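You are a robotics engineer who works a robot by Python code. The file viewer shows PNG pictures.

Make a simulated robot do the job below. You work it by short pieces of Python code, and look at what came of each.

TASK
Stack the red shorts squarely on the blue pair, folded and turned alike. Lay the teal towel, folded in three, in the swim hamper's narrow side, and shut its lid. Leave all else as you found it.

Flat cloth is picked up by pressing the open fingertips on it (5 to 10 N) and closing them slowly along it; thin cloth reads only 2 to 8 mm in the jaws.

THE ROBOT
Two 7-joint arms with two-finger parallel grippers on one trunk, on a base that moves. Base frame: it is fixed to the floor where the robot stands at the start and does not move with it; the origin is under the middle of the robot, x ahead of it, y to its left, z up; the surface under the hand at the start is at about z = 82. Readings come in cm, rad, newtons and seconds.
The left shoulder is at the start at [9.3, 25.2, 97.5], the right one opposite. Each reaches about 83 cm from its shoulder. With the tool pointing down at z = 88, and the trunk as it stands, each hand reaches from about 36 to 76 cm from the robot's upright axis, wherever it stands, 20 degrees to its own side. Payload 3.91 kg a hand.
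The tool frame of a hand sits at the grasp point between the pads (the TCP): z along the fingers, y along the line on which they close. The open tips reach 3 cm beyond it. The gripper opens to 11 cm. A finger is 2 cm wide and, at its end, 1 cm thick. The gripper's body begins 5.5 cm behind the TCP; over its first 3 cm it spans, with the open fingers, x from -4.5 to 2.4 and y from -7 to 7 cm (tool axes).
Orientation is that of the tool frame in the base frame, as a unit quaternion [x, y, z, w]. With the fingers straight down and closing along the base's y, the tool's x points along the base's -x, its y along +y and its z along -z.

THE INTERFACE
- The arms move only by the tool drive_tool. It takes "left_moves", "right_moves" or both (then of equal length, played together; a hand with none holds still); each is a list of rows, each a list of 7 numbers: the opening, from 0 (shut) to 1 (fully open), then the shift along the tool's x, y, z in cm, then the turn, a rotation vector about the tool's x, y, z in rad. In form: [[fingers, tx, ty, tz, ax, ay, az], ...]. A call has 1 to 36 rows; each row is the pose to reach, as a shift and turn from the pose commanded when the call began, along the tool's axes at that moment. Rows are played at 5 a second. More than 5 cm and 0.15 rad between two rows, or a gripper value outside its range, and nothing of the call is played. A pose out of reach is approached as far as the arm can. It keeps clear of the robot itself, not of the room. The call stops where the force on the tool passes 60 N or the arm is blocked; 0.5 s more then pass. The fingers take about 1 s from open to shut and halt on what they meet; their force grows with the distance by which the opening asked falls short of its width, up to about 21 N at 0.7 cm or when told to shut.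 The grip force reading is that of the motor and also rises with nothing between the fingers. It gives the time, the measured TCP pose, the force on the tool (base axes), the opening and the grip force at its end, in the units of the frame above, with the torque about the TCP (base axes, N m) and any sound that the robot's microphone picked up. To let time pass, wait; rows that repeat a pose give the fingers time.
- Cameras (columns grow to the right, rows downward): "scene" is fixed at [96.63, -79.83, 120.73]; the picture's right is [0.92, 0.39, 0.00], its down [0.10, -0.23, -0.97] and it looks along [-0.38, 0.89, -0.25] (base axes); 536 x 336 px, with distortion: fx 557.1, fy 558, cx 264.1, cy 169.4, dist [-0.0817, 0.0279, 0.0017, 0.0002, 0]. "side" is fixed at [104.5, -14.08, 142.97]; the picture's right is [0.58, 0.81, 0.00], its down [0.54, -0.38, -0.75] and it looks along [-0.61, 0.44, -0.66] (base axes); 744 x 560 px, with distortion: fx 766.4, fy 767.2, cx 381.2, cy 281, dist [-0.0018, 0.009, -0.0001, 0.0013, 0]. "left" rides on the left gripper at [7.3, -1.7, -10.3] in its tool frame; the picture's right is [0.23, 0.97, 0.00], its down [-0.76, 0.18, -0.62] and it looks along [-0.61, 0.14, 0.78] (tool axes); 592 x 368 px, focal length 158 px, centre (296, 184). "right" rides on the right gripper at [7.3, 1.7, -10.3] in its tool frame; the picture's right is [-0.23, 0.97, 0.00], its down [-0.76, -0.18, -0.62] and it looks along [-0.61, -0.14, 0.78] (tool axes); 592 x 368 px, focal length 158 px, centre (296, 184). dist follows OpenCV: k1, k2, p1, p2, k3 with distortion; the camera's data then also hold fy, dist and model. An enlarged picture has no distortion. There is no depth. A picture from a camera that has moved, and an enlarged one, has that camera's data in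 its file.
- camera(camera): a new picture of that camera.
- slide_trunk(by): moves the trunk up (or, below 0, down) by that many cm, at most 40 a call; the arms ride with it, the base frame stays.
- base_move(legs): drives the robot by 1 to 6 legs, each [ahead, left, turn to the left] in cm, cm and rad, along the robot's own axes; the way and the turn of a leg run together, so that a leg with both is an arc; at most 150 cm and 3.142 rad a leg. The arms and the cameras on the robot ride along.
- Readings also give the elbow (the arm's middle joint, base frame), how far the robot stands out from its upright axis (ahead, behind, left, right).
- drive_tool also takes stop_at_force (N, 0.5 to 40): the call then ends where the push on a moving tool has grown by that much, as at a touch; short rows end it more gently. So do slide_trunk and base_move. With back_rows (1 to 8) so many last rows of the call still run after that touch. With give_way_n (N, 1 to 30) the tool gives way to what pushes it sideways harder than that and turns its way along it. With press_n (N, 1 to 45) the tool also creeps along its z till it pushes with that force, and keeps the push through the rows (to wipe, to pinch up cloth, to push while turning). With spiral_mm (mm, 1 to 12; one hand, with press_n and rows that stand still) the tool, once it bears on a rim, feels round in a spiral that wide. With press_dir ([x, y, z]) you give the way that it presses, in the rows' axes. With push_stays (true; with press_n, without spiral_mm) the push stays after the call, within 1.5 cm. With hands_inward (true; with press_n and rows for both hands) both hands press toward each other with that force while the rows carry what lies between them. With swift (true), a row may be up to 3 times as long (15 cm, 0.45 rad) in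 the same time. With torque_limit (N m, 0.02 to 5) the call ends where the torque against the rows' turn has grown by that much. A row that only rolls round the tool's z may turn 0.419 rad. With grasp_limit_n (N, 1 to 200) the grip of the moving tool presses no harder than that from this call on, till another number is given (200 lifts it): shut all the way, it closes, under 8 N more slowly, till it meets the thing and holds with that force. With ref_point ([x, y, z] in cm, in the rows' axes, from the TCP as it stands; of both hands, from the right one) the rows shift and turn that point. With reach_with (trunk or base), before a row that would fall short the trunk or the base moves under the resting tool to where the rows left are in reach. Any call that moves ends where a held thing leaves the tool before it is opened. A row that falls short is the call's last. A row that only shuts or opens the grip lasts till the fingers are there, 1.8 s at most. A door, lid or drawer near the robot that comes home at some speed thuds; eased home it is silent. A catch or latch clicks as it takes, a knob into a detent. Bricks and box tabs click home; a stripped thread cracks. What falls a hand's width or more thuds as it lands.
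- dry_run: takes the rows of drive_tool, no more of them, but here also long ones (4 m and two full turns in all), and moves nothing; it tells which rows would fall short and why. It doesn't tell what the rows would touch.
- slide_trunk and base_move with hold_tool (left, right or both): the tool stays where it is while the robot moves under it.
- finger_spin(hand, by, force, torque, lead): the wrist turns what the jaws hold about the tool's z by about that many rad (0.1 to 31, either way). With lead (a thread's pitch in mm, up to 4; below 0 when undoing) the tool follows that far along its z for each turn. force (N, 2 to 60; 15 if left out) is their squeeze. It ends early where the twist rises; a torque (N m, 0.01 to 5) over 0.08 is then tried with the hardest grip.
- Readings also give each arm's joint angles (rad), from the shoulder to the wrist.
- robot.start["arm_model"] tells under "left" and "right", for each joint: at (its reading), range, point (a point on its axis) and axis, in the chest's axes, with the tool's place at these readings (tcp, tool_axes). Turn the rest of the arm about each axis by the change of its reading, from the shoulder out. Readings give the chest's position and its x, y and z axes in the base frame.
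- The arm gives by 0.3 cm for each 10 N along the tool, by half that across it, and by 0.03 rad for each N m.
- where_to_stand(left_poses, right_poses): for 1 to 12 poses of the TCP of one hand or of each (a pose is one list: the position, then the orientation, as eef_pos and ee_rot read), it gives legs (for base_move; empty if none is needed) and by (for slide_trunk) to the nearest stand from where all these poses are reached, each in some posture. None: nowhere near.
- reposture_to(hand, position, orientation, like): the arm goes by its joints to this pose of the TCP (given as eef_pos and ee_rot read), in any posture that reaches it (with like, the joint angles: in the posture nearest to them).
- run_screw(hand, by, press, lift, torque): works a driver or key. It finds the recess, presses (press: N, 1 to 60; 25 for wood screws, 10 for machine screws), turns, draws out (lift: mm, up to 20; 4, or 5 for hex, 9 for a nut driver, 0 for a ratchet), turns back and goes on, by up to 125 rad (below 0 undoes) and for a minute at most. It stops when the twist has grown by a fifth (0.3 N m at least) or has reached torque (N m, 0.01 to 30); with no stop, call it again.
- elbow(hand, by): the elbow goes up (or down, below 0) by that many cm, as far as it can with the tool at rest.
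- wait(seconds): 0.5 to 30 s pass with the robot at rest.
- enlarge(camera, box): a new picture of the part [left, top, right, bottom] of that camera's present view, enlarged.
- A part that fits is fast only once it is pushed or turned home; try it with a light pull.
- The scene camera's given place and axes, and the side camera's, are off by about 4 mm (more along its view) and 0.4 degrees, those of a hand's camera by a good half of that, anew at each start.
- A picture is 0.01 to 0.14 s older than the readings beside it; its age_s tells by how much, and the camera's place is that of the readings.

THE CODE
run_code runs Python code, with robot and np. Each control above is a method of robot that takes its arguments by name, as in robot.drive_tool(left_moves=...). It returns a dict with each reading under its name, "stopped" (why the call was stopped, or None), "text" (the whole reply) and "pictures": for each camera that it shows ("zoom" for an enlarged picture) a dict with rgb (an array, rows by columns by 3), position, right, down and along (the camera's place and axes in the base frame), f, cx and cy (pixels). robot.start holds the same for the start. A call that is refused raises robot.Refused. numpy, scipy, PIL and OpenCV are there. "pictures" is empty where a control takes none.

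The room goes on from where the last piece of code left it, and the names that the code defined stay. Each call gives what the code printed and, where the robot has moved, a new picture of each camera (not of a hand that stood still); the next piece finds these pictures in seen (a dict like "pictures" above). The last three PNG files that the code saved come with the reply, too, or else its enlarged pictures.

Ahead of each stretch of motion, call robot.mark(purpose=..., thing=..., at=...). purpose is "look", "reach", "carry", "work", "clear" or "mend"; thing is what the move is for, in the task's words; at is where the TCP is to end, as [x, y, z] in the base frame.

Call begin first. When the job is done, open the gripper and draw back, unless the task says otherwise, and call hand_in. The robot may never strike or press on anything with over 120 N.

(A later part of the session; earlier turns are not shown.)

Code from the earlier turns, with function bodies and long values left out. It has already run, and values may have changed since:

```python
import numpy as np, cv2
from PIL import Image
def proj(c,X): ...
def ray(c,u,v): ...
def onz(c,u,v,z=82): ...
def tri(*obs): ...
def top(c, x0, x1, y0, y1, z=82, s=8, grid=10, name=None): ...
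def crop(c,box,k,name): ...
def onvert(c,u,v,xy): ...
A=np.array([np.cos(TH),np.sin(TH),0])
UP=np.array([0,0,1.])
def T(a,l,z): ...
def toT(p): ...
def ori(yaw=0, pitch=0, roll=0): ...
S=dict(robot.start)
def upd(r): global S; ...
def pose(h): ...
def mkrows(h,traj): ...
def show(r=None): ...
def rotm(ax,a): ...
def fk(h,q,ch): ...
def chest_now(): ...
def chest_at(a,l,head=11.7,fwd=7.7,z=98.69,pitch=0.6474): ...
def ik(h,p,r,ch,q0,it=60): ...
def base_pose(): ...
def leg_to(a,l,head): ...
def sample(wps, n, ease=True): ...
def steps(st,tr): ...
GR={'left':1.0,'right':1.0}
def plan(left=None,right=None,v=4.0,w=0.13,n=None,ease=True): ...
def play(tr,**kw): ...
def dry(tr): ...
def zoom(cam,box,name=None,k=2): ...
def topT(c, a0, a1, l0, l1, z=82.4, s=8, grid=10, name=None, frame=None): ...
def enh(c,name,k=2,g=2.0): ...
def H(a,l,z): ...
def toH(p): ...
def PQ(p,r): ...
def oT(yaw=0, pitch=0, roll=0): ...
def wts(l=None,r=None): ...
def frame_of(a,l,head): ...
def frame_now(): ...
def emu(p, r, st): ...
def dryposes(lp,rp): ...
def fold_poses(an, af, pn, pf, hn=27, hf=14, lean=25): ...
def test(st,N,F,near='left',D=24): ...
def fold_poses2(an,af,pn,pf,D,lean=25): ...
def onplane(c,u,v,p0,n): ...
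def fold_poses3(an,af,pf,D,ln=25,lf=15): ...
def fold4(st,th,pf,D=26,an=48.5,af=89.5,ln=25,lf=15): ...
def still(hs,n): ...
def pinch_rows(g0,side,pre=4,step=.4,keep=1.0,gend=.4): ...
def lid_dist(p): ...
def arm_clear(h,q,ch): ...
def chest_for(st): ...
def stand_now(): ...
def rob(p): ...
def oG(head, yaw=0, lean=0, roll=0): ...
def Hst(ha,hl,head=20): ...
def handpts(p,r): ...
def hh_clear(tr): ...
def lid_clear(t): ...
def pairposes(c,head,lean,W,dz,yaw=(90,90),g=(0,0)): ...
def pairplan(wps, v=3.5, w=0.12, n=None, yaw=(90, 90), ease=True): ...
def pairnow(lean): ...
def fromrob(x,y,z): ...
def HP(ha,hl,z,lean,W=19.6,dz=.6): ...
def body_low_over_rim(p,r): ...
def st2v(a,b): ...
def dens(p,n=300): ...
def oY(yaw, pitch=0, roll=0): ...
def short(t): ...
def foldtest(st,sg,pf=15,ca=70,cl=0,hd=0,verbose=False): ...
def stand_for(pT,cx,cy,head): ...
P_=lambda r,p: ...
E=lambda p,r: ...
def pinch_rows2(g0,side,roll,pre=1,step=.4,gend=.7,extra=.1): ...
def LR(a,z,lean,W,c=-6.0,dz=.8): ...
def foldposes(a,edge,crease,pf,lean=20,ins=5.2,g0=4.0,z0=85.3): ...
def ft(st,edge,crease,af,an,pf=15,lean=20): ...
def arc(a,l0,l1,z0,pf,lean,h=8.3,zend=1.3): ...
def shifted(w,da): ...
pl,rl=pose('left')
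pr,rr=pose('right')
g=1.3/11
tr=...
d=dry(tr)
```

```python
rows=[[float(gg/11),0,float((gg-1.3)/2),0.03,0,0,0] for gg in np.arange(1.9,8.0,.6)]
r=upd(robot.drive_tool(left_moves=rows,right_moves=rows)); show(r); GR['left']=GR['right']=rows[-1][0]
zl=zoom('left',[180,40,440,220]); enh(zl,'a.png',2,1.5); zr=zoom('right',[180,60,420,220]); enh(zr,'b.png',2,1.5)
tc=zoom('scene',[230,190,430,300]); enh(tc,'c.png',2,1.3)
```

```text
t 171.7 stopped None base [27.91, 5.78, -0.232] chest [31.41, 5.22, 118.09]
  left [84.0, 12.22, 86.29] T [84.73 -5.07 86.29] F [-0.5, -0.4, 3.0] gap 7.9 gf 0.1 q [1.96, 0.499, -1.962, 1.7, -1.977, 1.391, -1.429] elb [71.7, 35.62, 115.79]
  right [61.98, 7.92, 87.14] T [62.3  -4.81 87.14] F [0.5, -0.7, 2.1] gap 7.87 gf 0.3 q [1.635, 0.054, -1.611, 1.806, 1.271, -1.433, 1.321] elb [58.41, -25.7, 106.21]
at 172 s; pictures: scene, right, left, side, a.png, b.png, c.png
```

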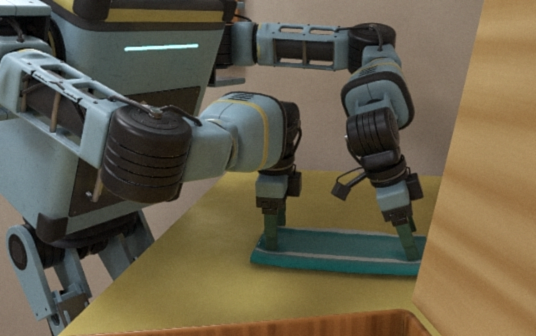

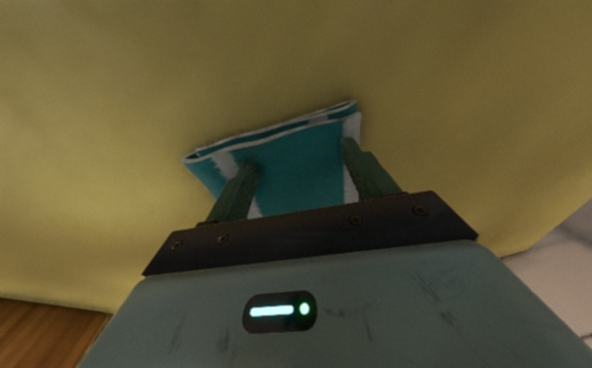

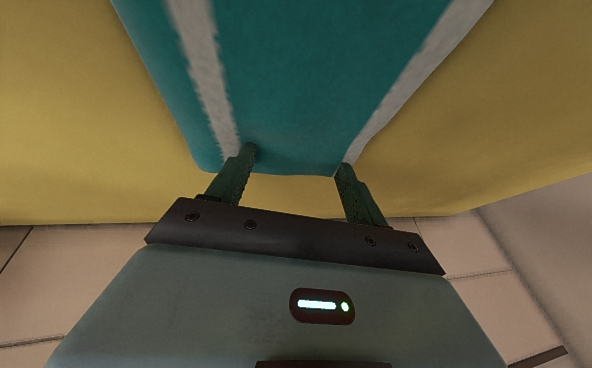

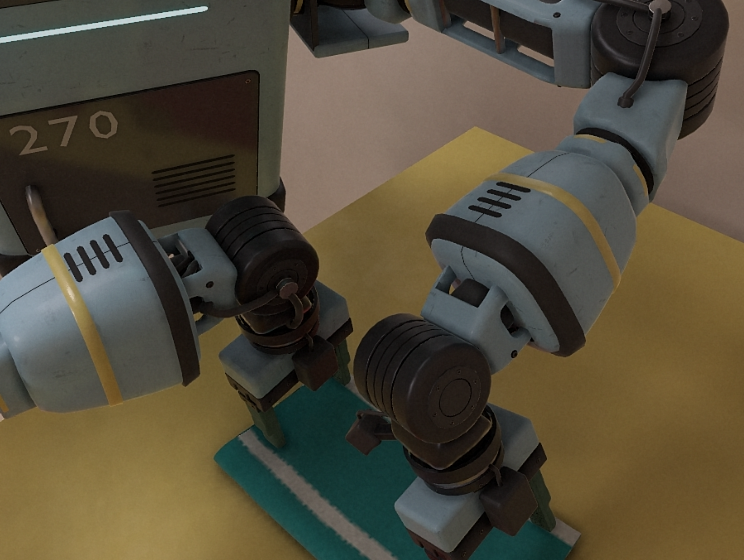

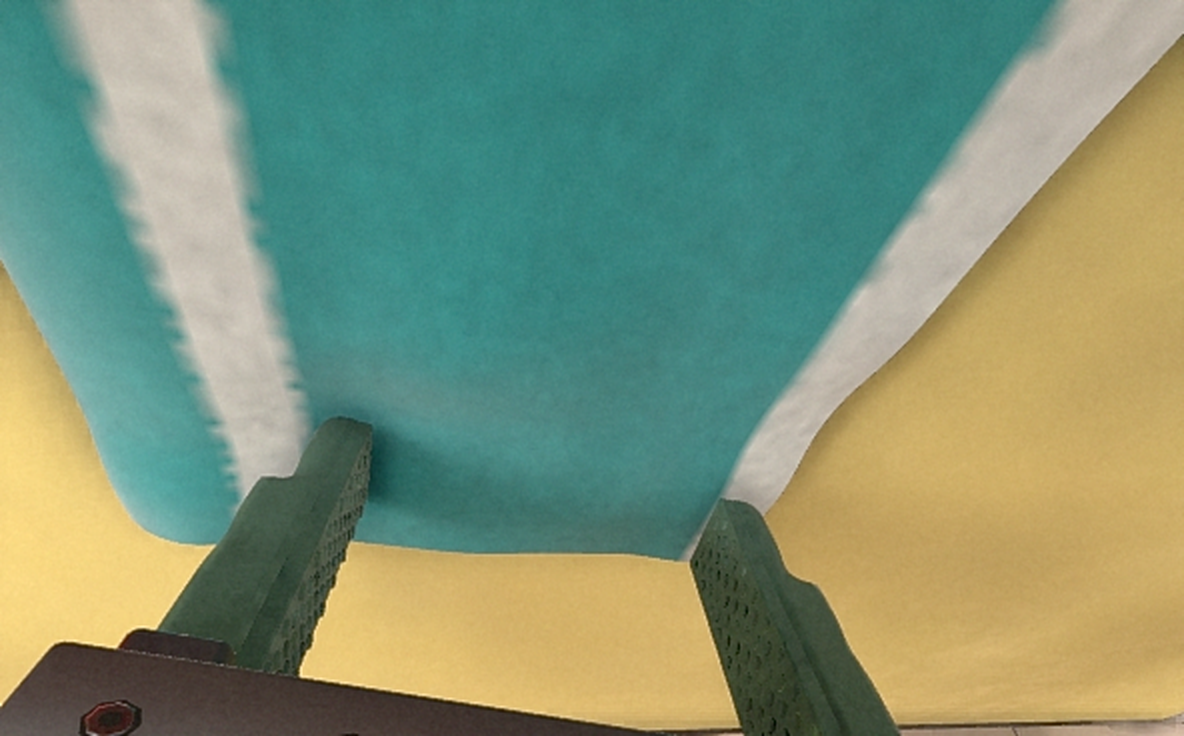

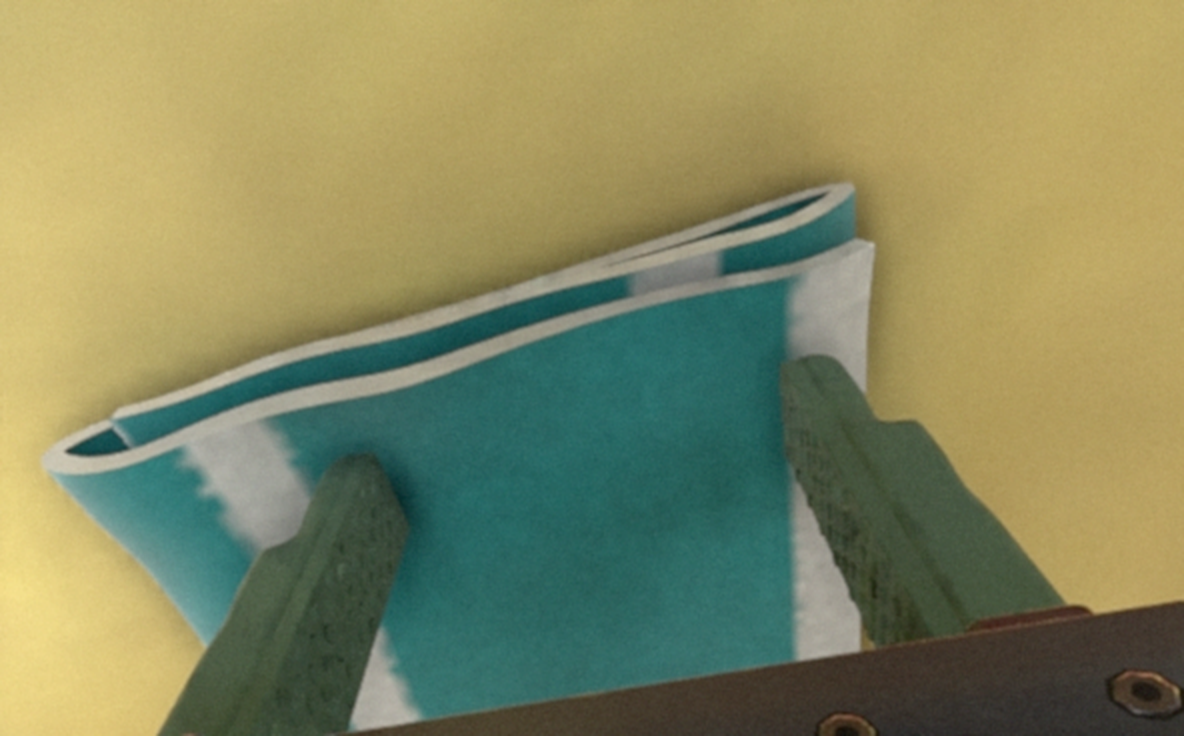

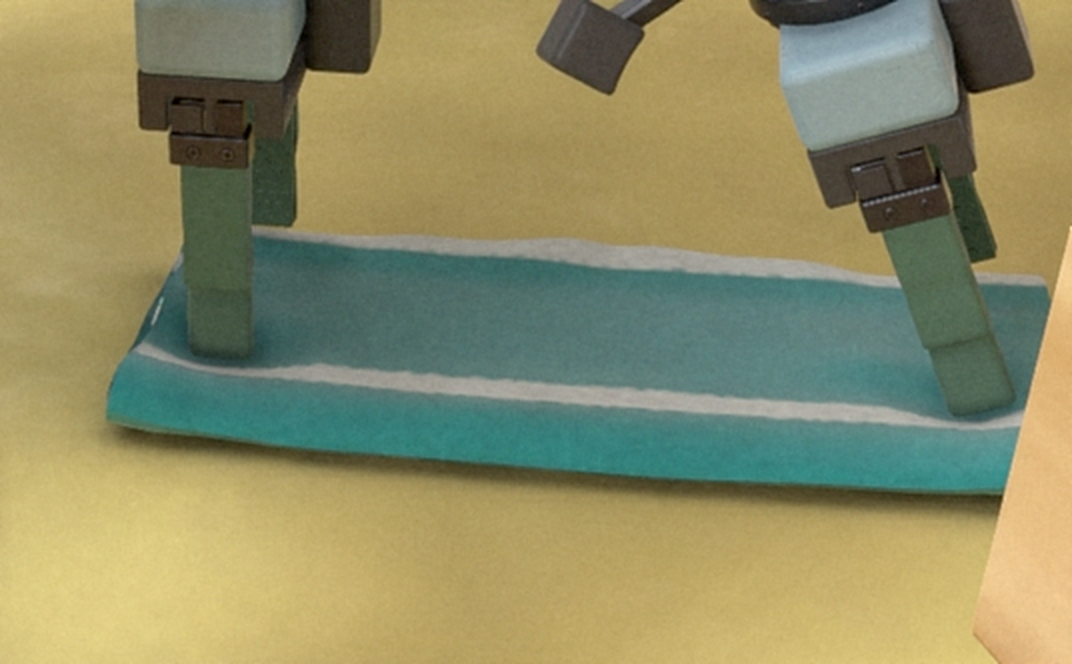

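```python
robot.mark(purpose='reach',thing='teal towel',at=[float(x) for x in T(84.6,-6.5,85.7)])
g=6.0/11; pl,rl=pose('left'); pr,rr=pose('right')
tr={'left':[(pl+UP*1.0,rl,GR['left']),(T(84.6,-5.6,88),oT(0,20,6),.64),(T(84.5,-6.3,87.8),oT(0,20,2),g),(T(84.5,-6.5,86.9),oT(0,20,0),g),(T(84.6,-6.5,86.2),oT(0,20,0),g)],
    'right':[(pr+UP*1.0,rr,GR['right']),(T(62.4,-5.3,88.8),oT(0,0,6),.64),(T(62.5,-6.0,88.6),oT(0,0,2),g),(T(62.6,-6.2,87.7),oT(0,0,0),g),(T(62.6,-6.2,87.0),oT(0,0,0),g)]}
r=play(tr)
rows=[[g,0,0,0,0,0,0]]*4+[[float(x/11),0,0,0,0,0,0] for x in (5.6,5.2,4.8,4.4,4.0,3.6,3.2,2.8,2.4,2.0,1.5,0,0)]
r=upd(robot.drive_tool(left_moves=rows,right_moves=rows,press_n=8)); show(r); GR['left']=GR['right']=0
zl=zoom('left',[180,40,440,220]); enh(zl,'a.png',1,1.5); zr=zoom('right',[200,70,400,220]); enh(zr,'b.png',2,1.5)
```

```text
t 173.1 stopped None base [27.91, 5.78, -0.232] chest [31.44, 5.21, 118.09]
  left [84.2, 10.81, 86.15] T [84.64 -6.49 86.15] F [-0.5, 1.0, 0.3] gap 5.99 gf 0.2 q [1.93, 0.559, -1.918, 1.747, -2.039, 1.269, -1.372] elb [71.3, 37.49, 114.99]
  right [62.58, 6.56, 86.88] T [62.61 -6.27 86.88] F [0.1, 0.3, 0.3] gap 6.01 gf 0.0 q [1.679, 0.005, -1.651, 1.765, 1.276, -1.541, 1.344] elb [59.1, -24.21, 107.4]
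   err left [ 0.04  0.02 -0.05] 0.007
   err right [ 0.02 -0.06 -0.12] 0.013
t 177.8 stopped stopped in row 13 (right hand): the held thing left the tool; the commanded pose is now the measured one base [27.91, 5.78, -0.232] chest [31.39, 5.2, 118.09]
  left [84.46, 10.8, 85.69] T [84.9  -6.55 85.69] F [-1.0, 0.0, 4.0] gap 2.38 gf 0.7 q [1.92, 0.559, -1.918, 1.735, -2.051, 1.253, -1.377] elb [71.2, 37.5, 114.7]
  right [62.66, 6.68, 86.47] T [62.71 -6.17 86.47] F [0.2, -0.5, 3.8] gap 2.46 gf 1.5 q [1.67, 0.002, -1.656, 1.759, 1.258, -1.538, 1.342] elb [59.09, -24.11, 107.2]
at 178 s; pictures: scene, right, left, side, a.png, b.png
```

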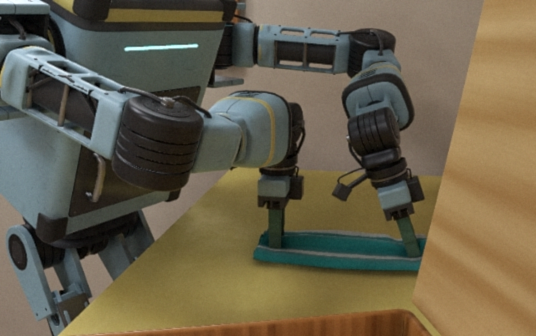

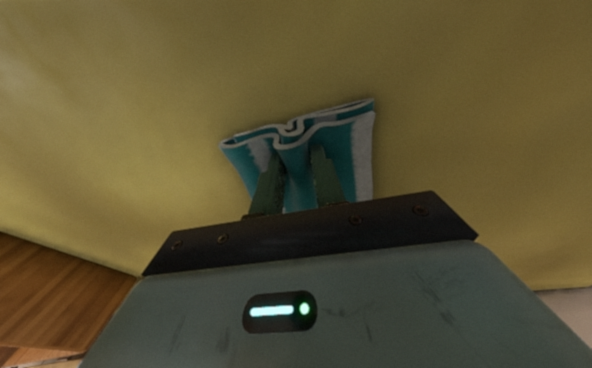

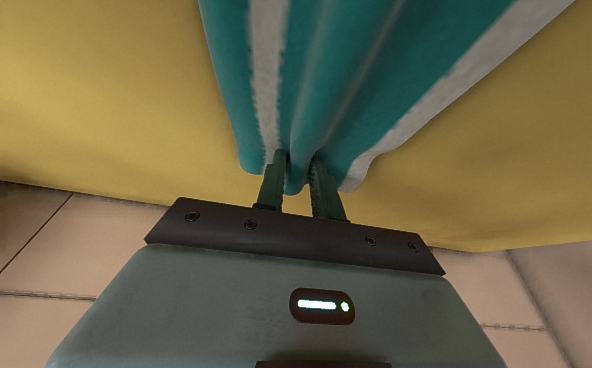

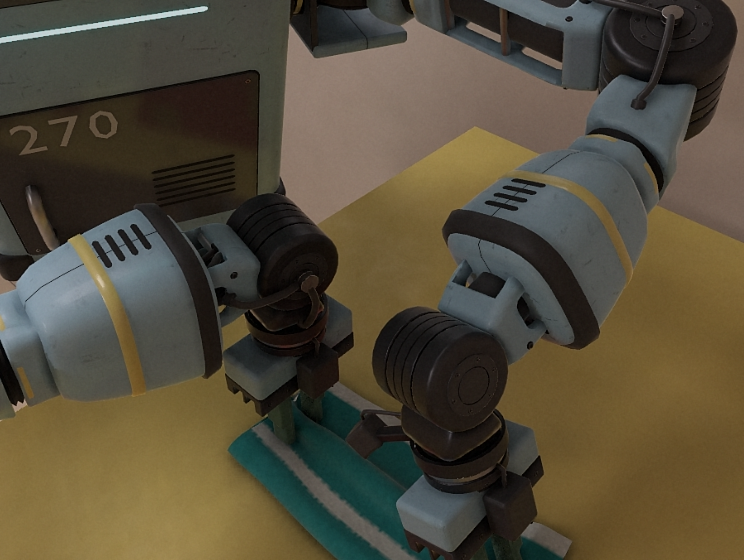

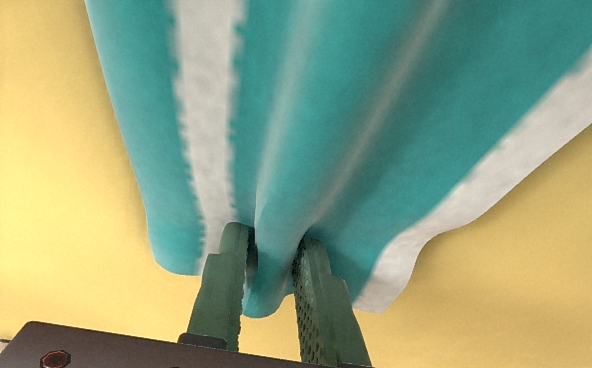

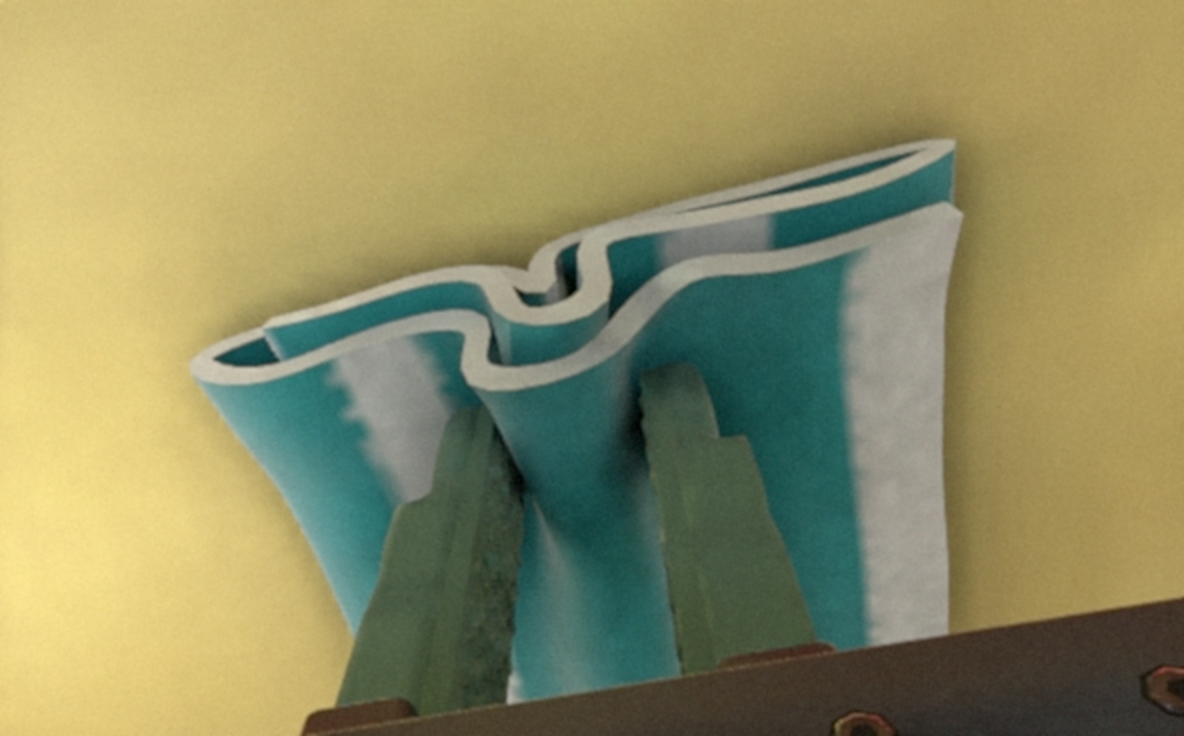

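```python
rows=[[2.4/11,0,0,0,0,0,0],[1.8/11,0,0,0,0,0,0],[0,0,0,0,0,0,0],[0,0,0,0,0,0,0]]
r=upd(robot.drive_tool(left_moves=rows,right_moves=rows,press_n=7)); show(r); GR['left']=GR['right']=0
zl=zoom('left',[180,40,440,220]); enh(zl,'a.png',1,1.5); zr=zoom('right',[200,70,400,220]); enh(zr,'b.png',2,1.5)
```

```text
t 179.7 stopped None base [27.91, 5.78, -0.232] chest [31.36, 5.18, 118.1]
  left [84.47, 10.71, 85.65] T [84.89 -6.64 85.65] F [-1.7, 0.1, 6.4] gap 1.5 gf 19.4 q [1.918, 0.553, -1.918, 1.731, -2.051, 1.255, -1.382] elb [71.3, 37.29, 114.69]
  right [62.7, 6.68, 86.38] T [62.75 -6.17 86.38] F [1.8, -0.2, 6.6] gap 1.46 gf 20.4 q [1.669, 0.003, -1.658, 1.761, 1.25, -1.534, 1.346] elb [59.0, -24.11, 107.09]
at 180 s; pictures: scene, right, left, side, a.png, b.png
```

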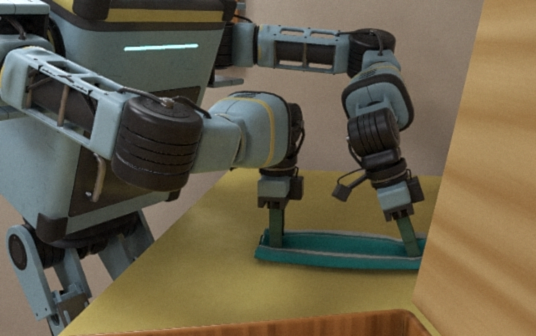

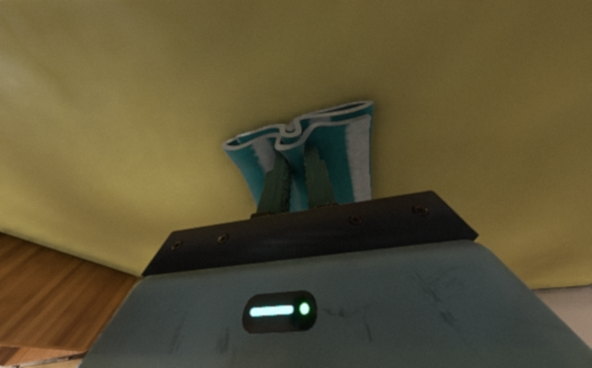

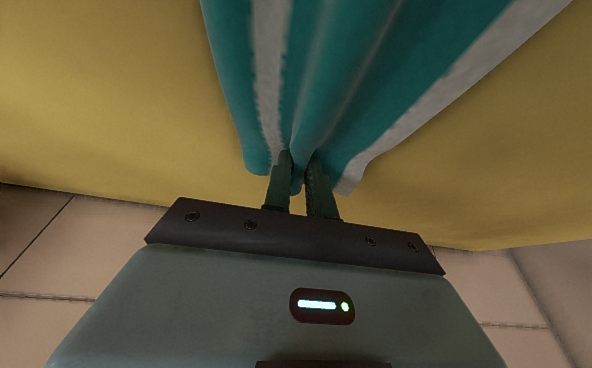

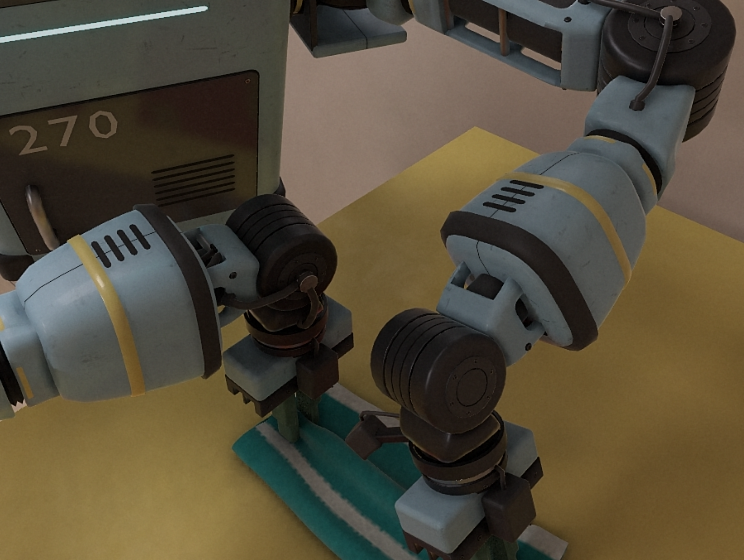

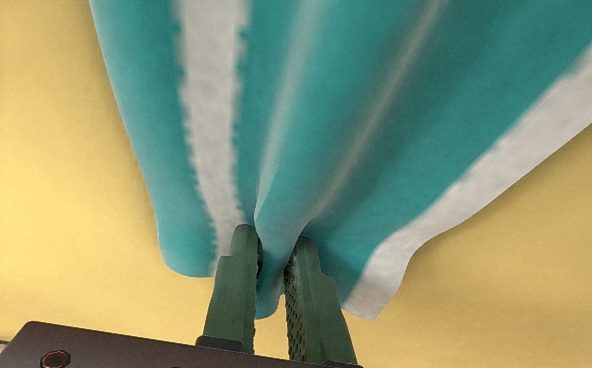

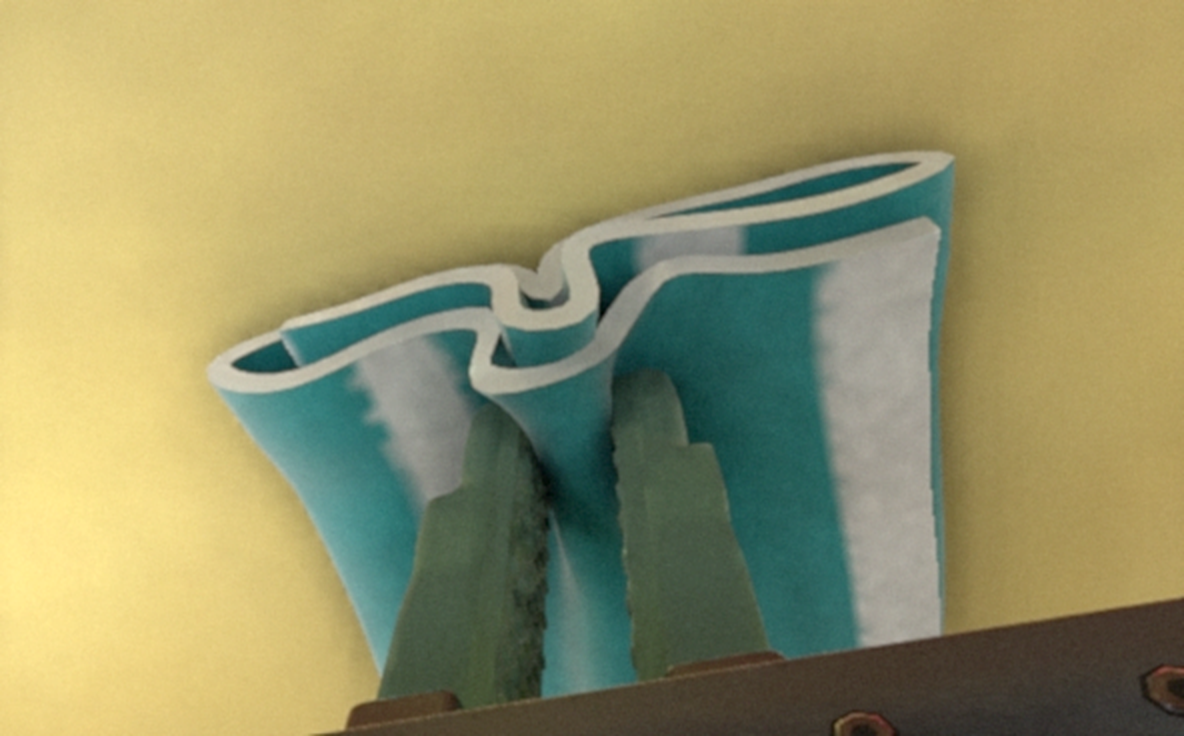

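```python
robot.mark(purpose='carry',thing='teal towel',at=[float(x) for x in H(28.7,-49.5,86.7)])
tr=plan(left=[(T(84.9,-6.6,91.5),oT(0,20),0)],right=[(T(62.75,-6.2,92.1),oT(0,0),0)],v=1.6)
r=play(tr)
zr=zoom('right',[200,70,400,220]); enh(zr,'b.png',2,1.5)
tc=zoom('scene',[230,170,430,290]); enh(tc,'c.png',2,1.3)
```

```text
t 181.2 stopped None base [27.91, 5.78, -0.232] chest [31.44, 5.2, 118.1]
  left [84.56, 10.9, 91.16] T [85.01 -6.47 91.16] F [-1.2, 0.7, -0.4] gap 1.41 gf 17.6 q [2.007, 0.586, -1.866, 1.789, -1.962, 1.34, -1.417] elb [71.1, 38.31, 117.5]
  right [62.74, 6.65, 91.76] T [62.78 -6.21 91.76] F [0.8, 0.3, -0.4] gap 1.39 gf 18.7 q [1.742, -0.009, -1.566, 1.792, 1.354, -1.637, 1.365] elb [59.79, -23.88, 109.7]
   err left [ 0.09  0.15 -0.34] 0.005
   err right [ 0.04 -0.   -0.34] 0.012
at 181 s; pictures: scene, right, left, side, b.png, c.png
```

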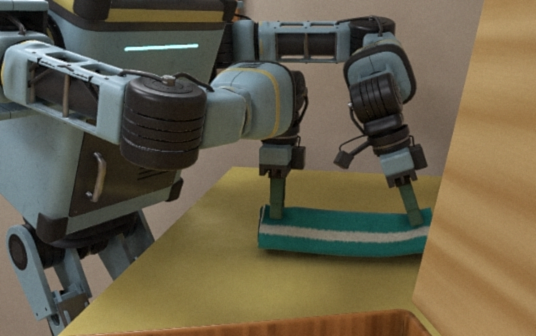

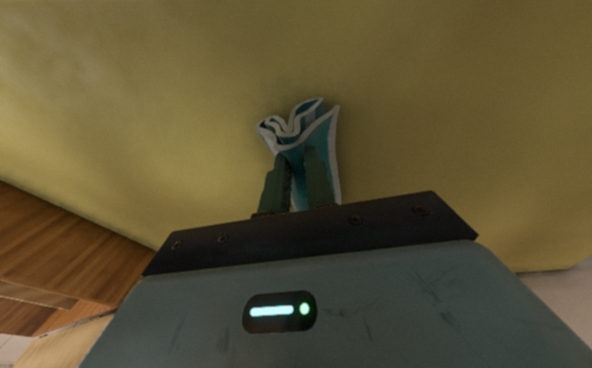

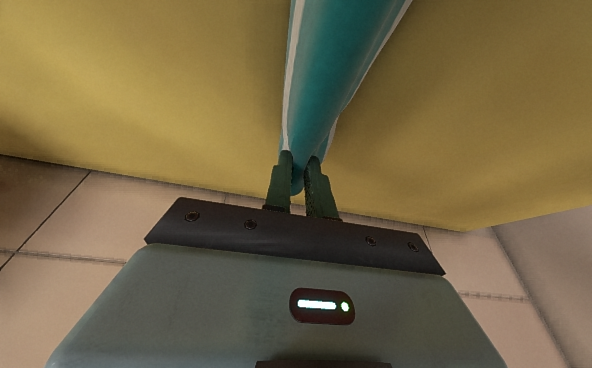

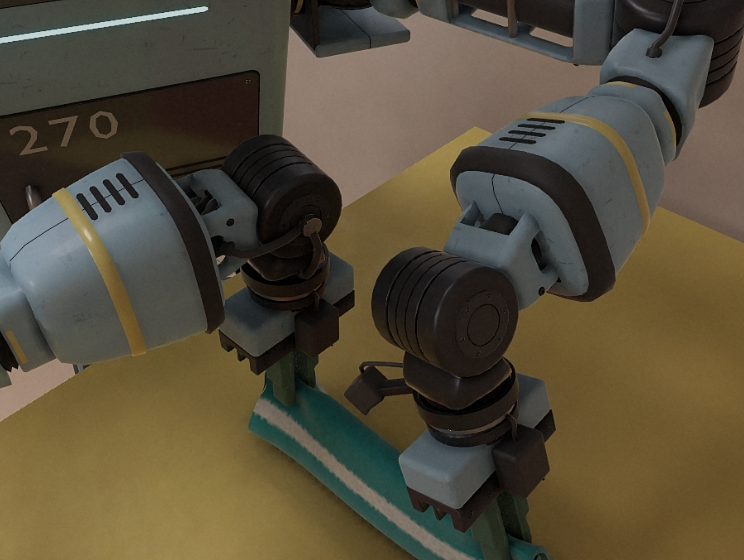

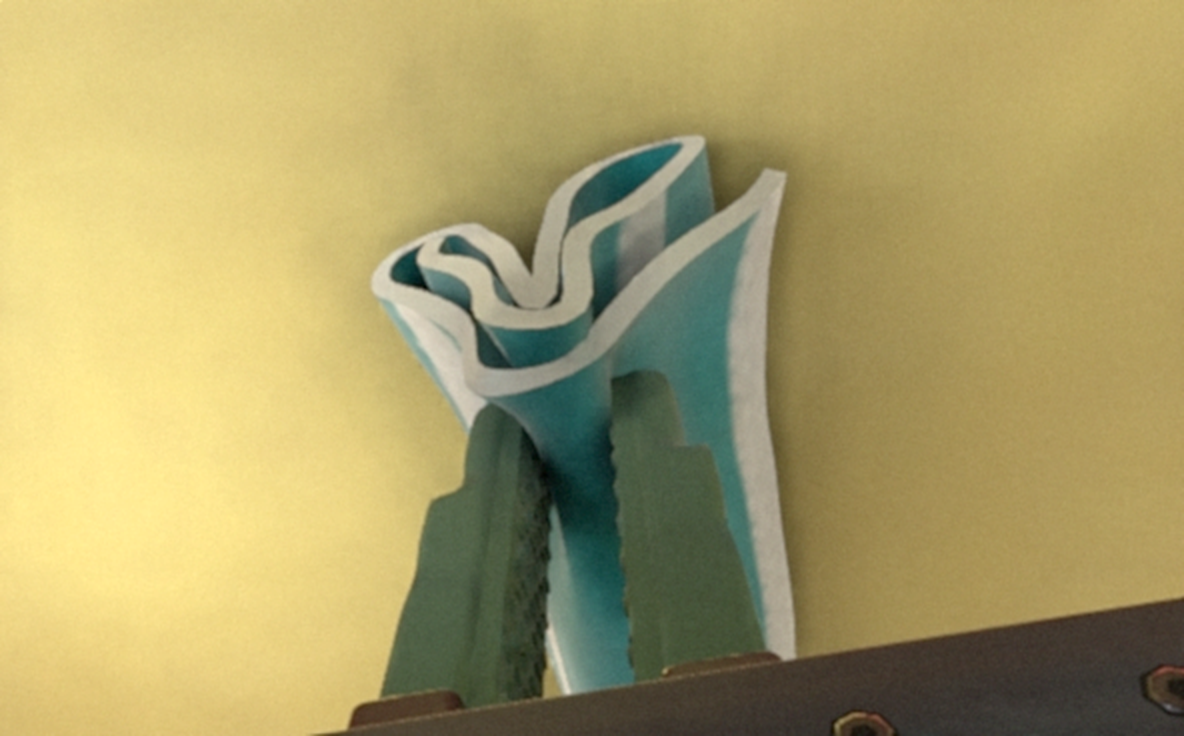

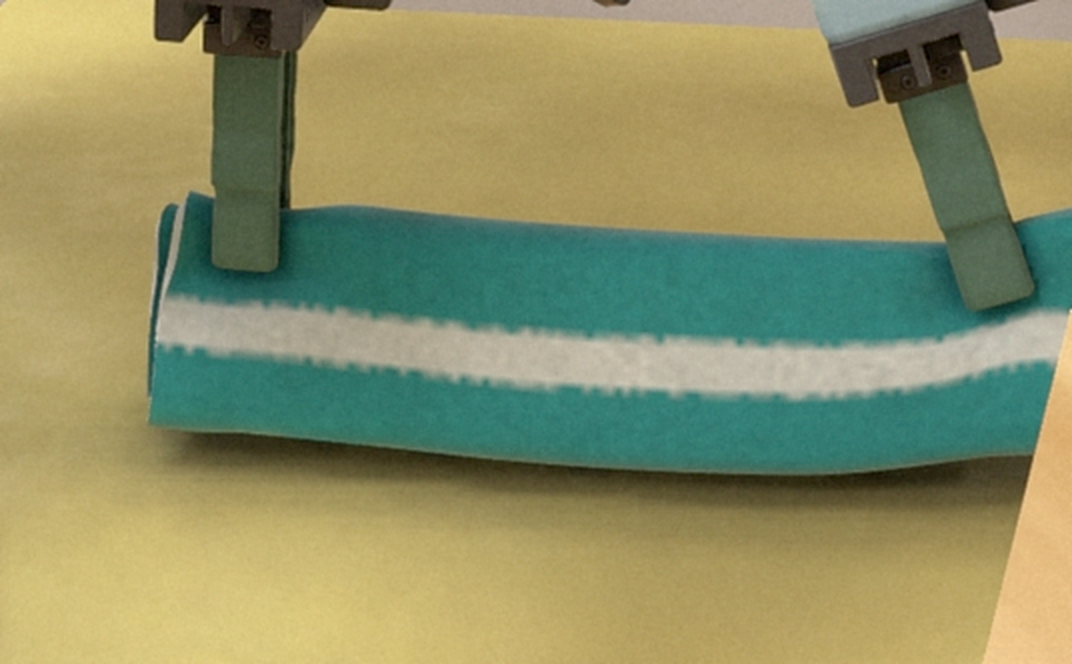

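```python
import inspect
print(stand_now())
from PIL import Image
for c in ['scene','side']:
    r=robot.camera(camera=c)
    Image.fromarray(r['pictures'][c]['rgb']).save(f'/tmp/{c}_now.png')
```

```text
(np.float64(28.5), np.float64(0.0), np.float64(-24.9926208470351))
at 181 s; pictures: scene_now.png, side_now.png
```

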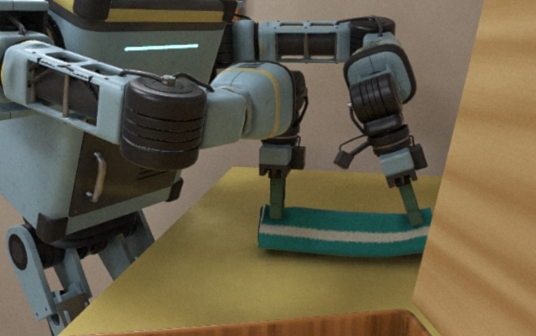

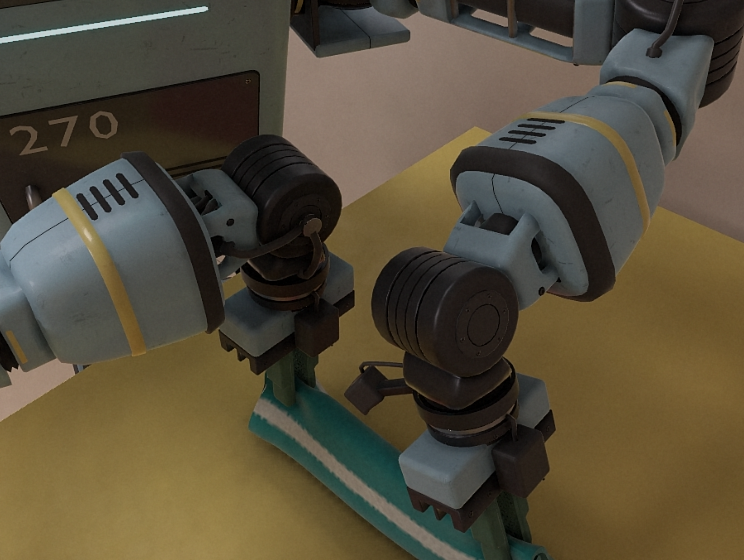

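```python
pl,rl=pose('left'); pr,rr=pose('right')
print(toT(pl),toT(pr))
print(S.keys() if hasattr(S,'keys') else S)
up=np.array([0,0,15.5])
tr=plan(left=[(pl+up,rl,0)],right=[(pr+up,rr,0)],v=2.5)
print(len(tr['left']),dry(tr)[:600])
for st in [(28.5,-88,-20),(28.5,-88,-15),(28.5,-92,-15),(28.5,-88,-25),(28.5,-84,-25)]:
    lp=[emu(H(28.7,-49.5,z),oY(20,20),st) for z in (106.5,96,86.4)]
    rp=[emu(H(6.5,-49.5,z+.6),oY(20,0),st) for z in (106.5,96,86.4)]
    print(st,dryposes(lp,rp)[:500])
```

```text
[85.01 -6.47 91.16] [62.78 -6.21 91.76]
dict_keys(['stopped', 'text', 't', 'left_eef_pos', 'left_ee_rot', 'left_wrist_force', 'left_moment', 'left_finger_gap', 'left_grip_force', 'left_joint angles', 'left_elbow', 'right_eef_pos', 'right_ee_rot', 'right_wrist_force', 'right_moment', 'right_finger_gap', 'right_grip_force', 'right_joint angles', 'right_elbow', 'trunk travel left (down, up)', 'robot x, y, heading', 'stands out', 'chest position', 'chest axes', 'pictures', 'arm_model', "right joints allow a turn about the tool's z of", "left joints allow a turn about the tool's z of", 'left_mean force', 'right_mean force', 'stopped in row 13 (right hand)'])
8 every row is in reach
(28.5, -88, -20) every row is in reach
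(28.5, -88, -15) every row is in reach
(28.5, -92, -15) every row is in reach
(28.5, -88, -25) every row is in reach
(28.5, -84, -25) every row is in reach
at 181 s; pictures: scene, side
```

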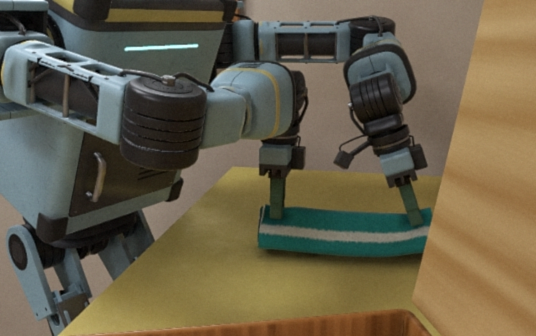

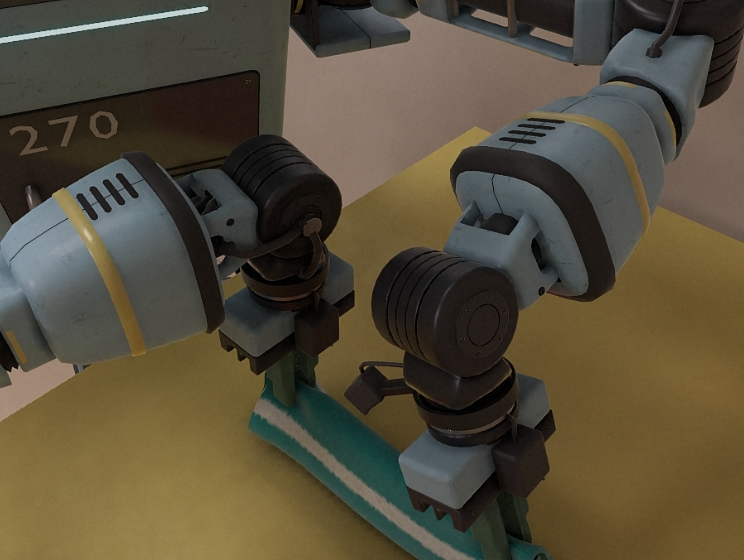

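```python
robot.mark(purpose="carry",thing="teal towel",at=[float(x) for x in H(6.5,-49.5,87.3)])
r=play(tr)
for h in ('left','right'):
    print(h,toT(pose(h)[0]),S[h+'_finger_gap'],toT(S[h+'_elbow']))
print(S['chest position'],S['trunk travel left (down, up)'])
```

```text
t 183.4 stopped None base [27.91, 5.78, -0.232] chest [31.43, 5.2, 118.12]
  left [84.58, 10.96, 106.73] T [ 85.05  -6.42 106.73] F [-0.6, 0.7, -0.3] gap 1.41 gf 17.3 q [2.257, 0.611, -1.721, 1.798, -1.693, 1.55, -1.529] elb [69.9, 39.3, 124.99]
  right [62.66, 6.66, 107.28] T [ 62.71  -6.19 107.28] F [0.4, 0.2, -0.5] gap 1.39 gf 19.4 q [2.086, -0.023, -1.401, 1.777, 1.726, -1.719, 1.388] elb [60.41, -23.6, 121.6]
   err left [0.02 0.06 0.07] 0.005
   err right [-0.08  0.01  0.02] 0.004
left [ 85.05  -6.42 106.73] 1.41 [ 76.42  24.31 124.99]
right [ 62.71  -6.19 107.28] 1.39 [ 54.37 -35.36 121.6 ]
[31.43, 5.2, 118.12] [-43.3, 8.1]
at 183 s; pictures: scene, right, left, side
```

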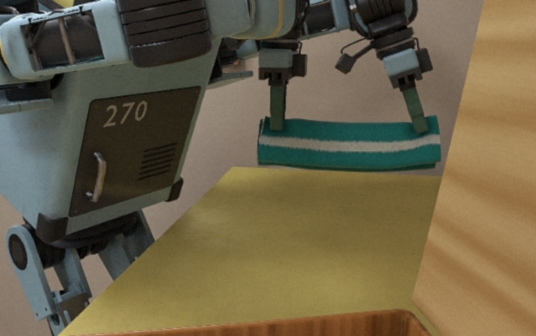

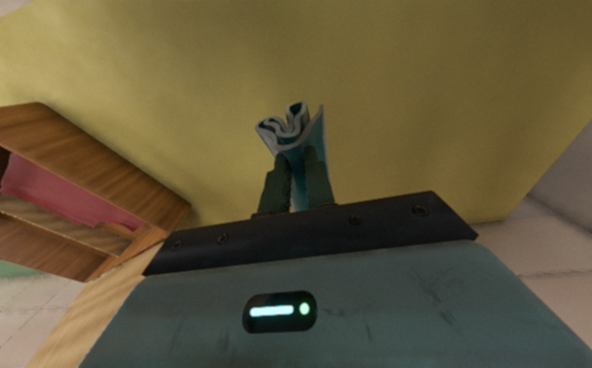

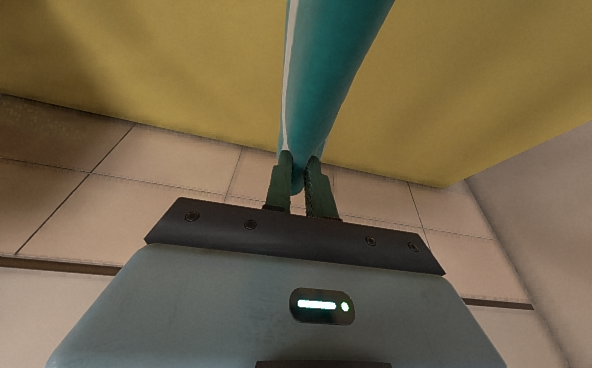

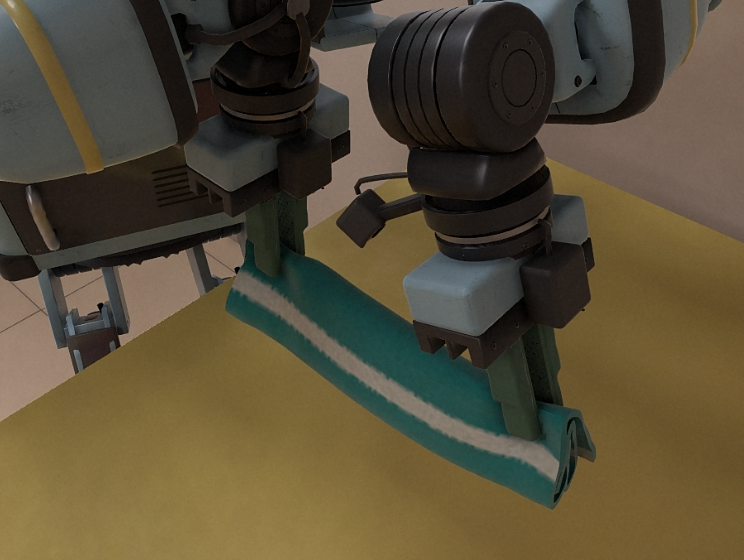

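```python
cz=zoom('right',[230,80,360,180],'/tmp/z1.png',2)
cs=zoom('side',[490,370,640,520],'/tmp/z2.png',1)
cc=zoom('scene',[240,90,460,200],'/tmp/z3.png',2)
```

```text
at 183 s; pictures: z1.png, z2.png, z3.png
```

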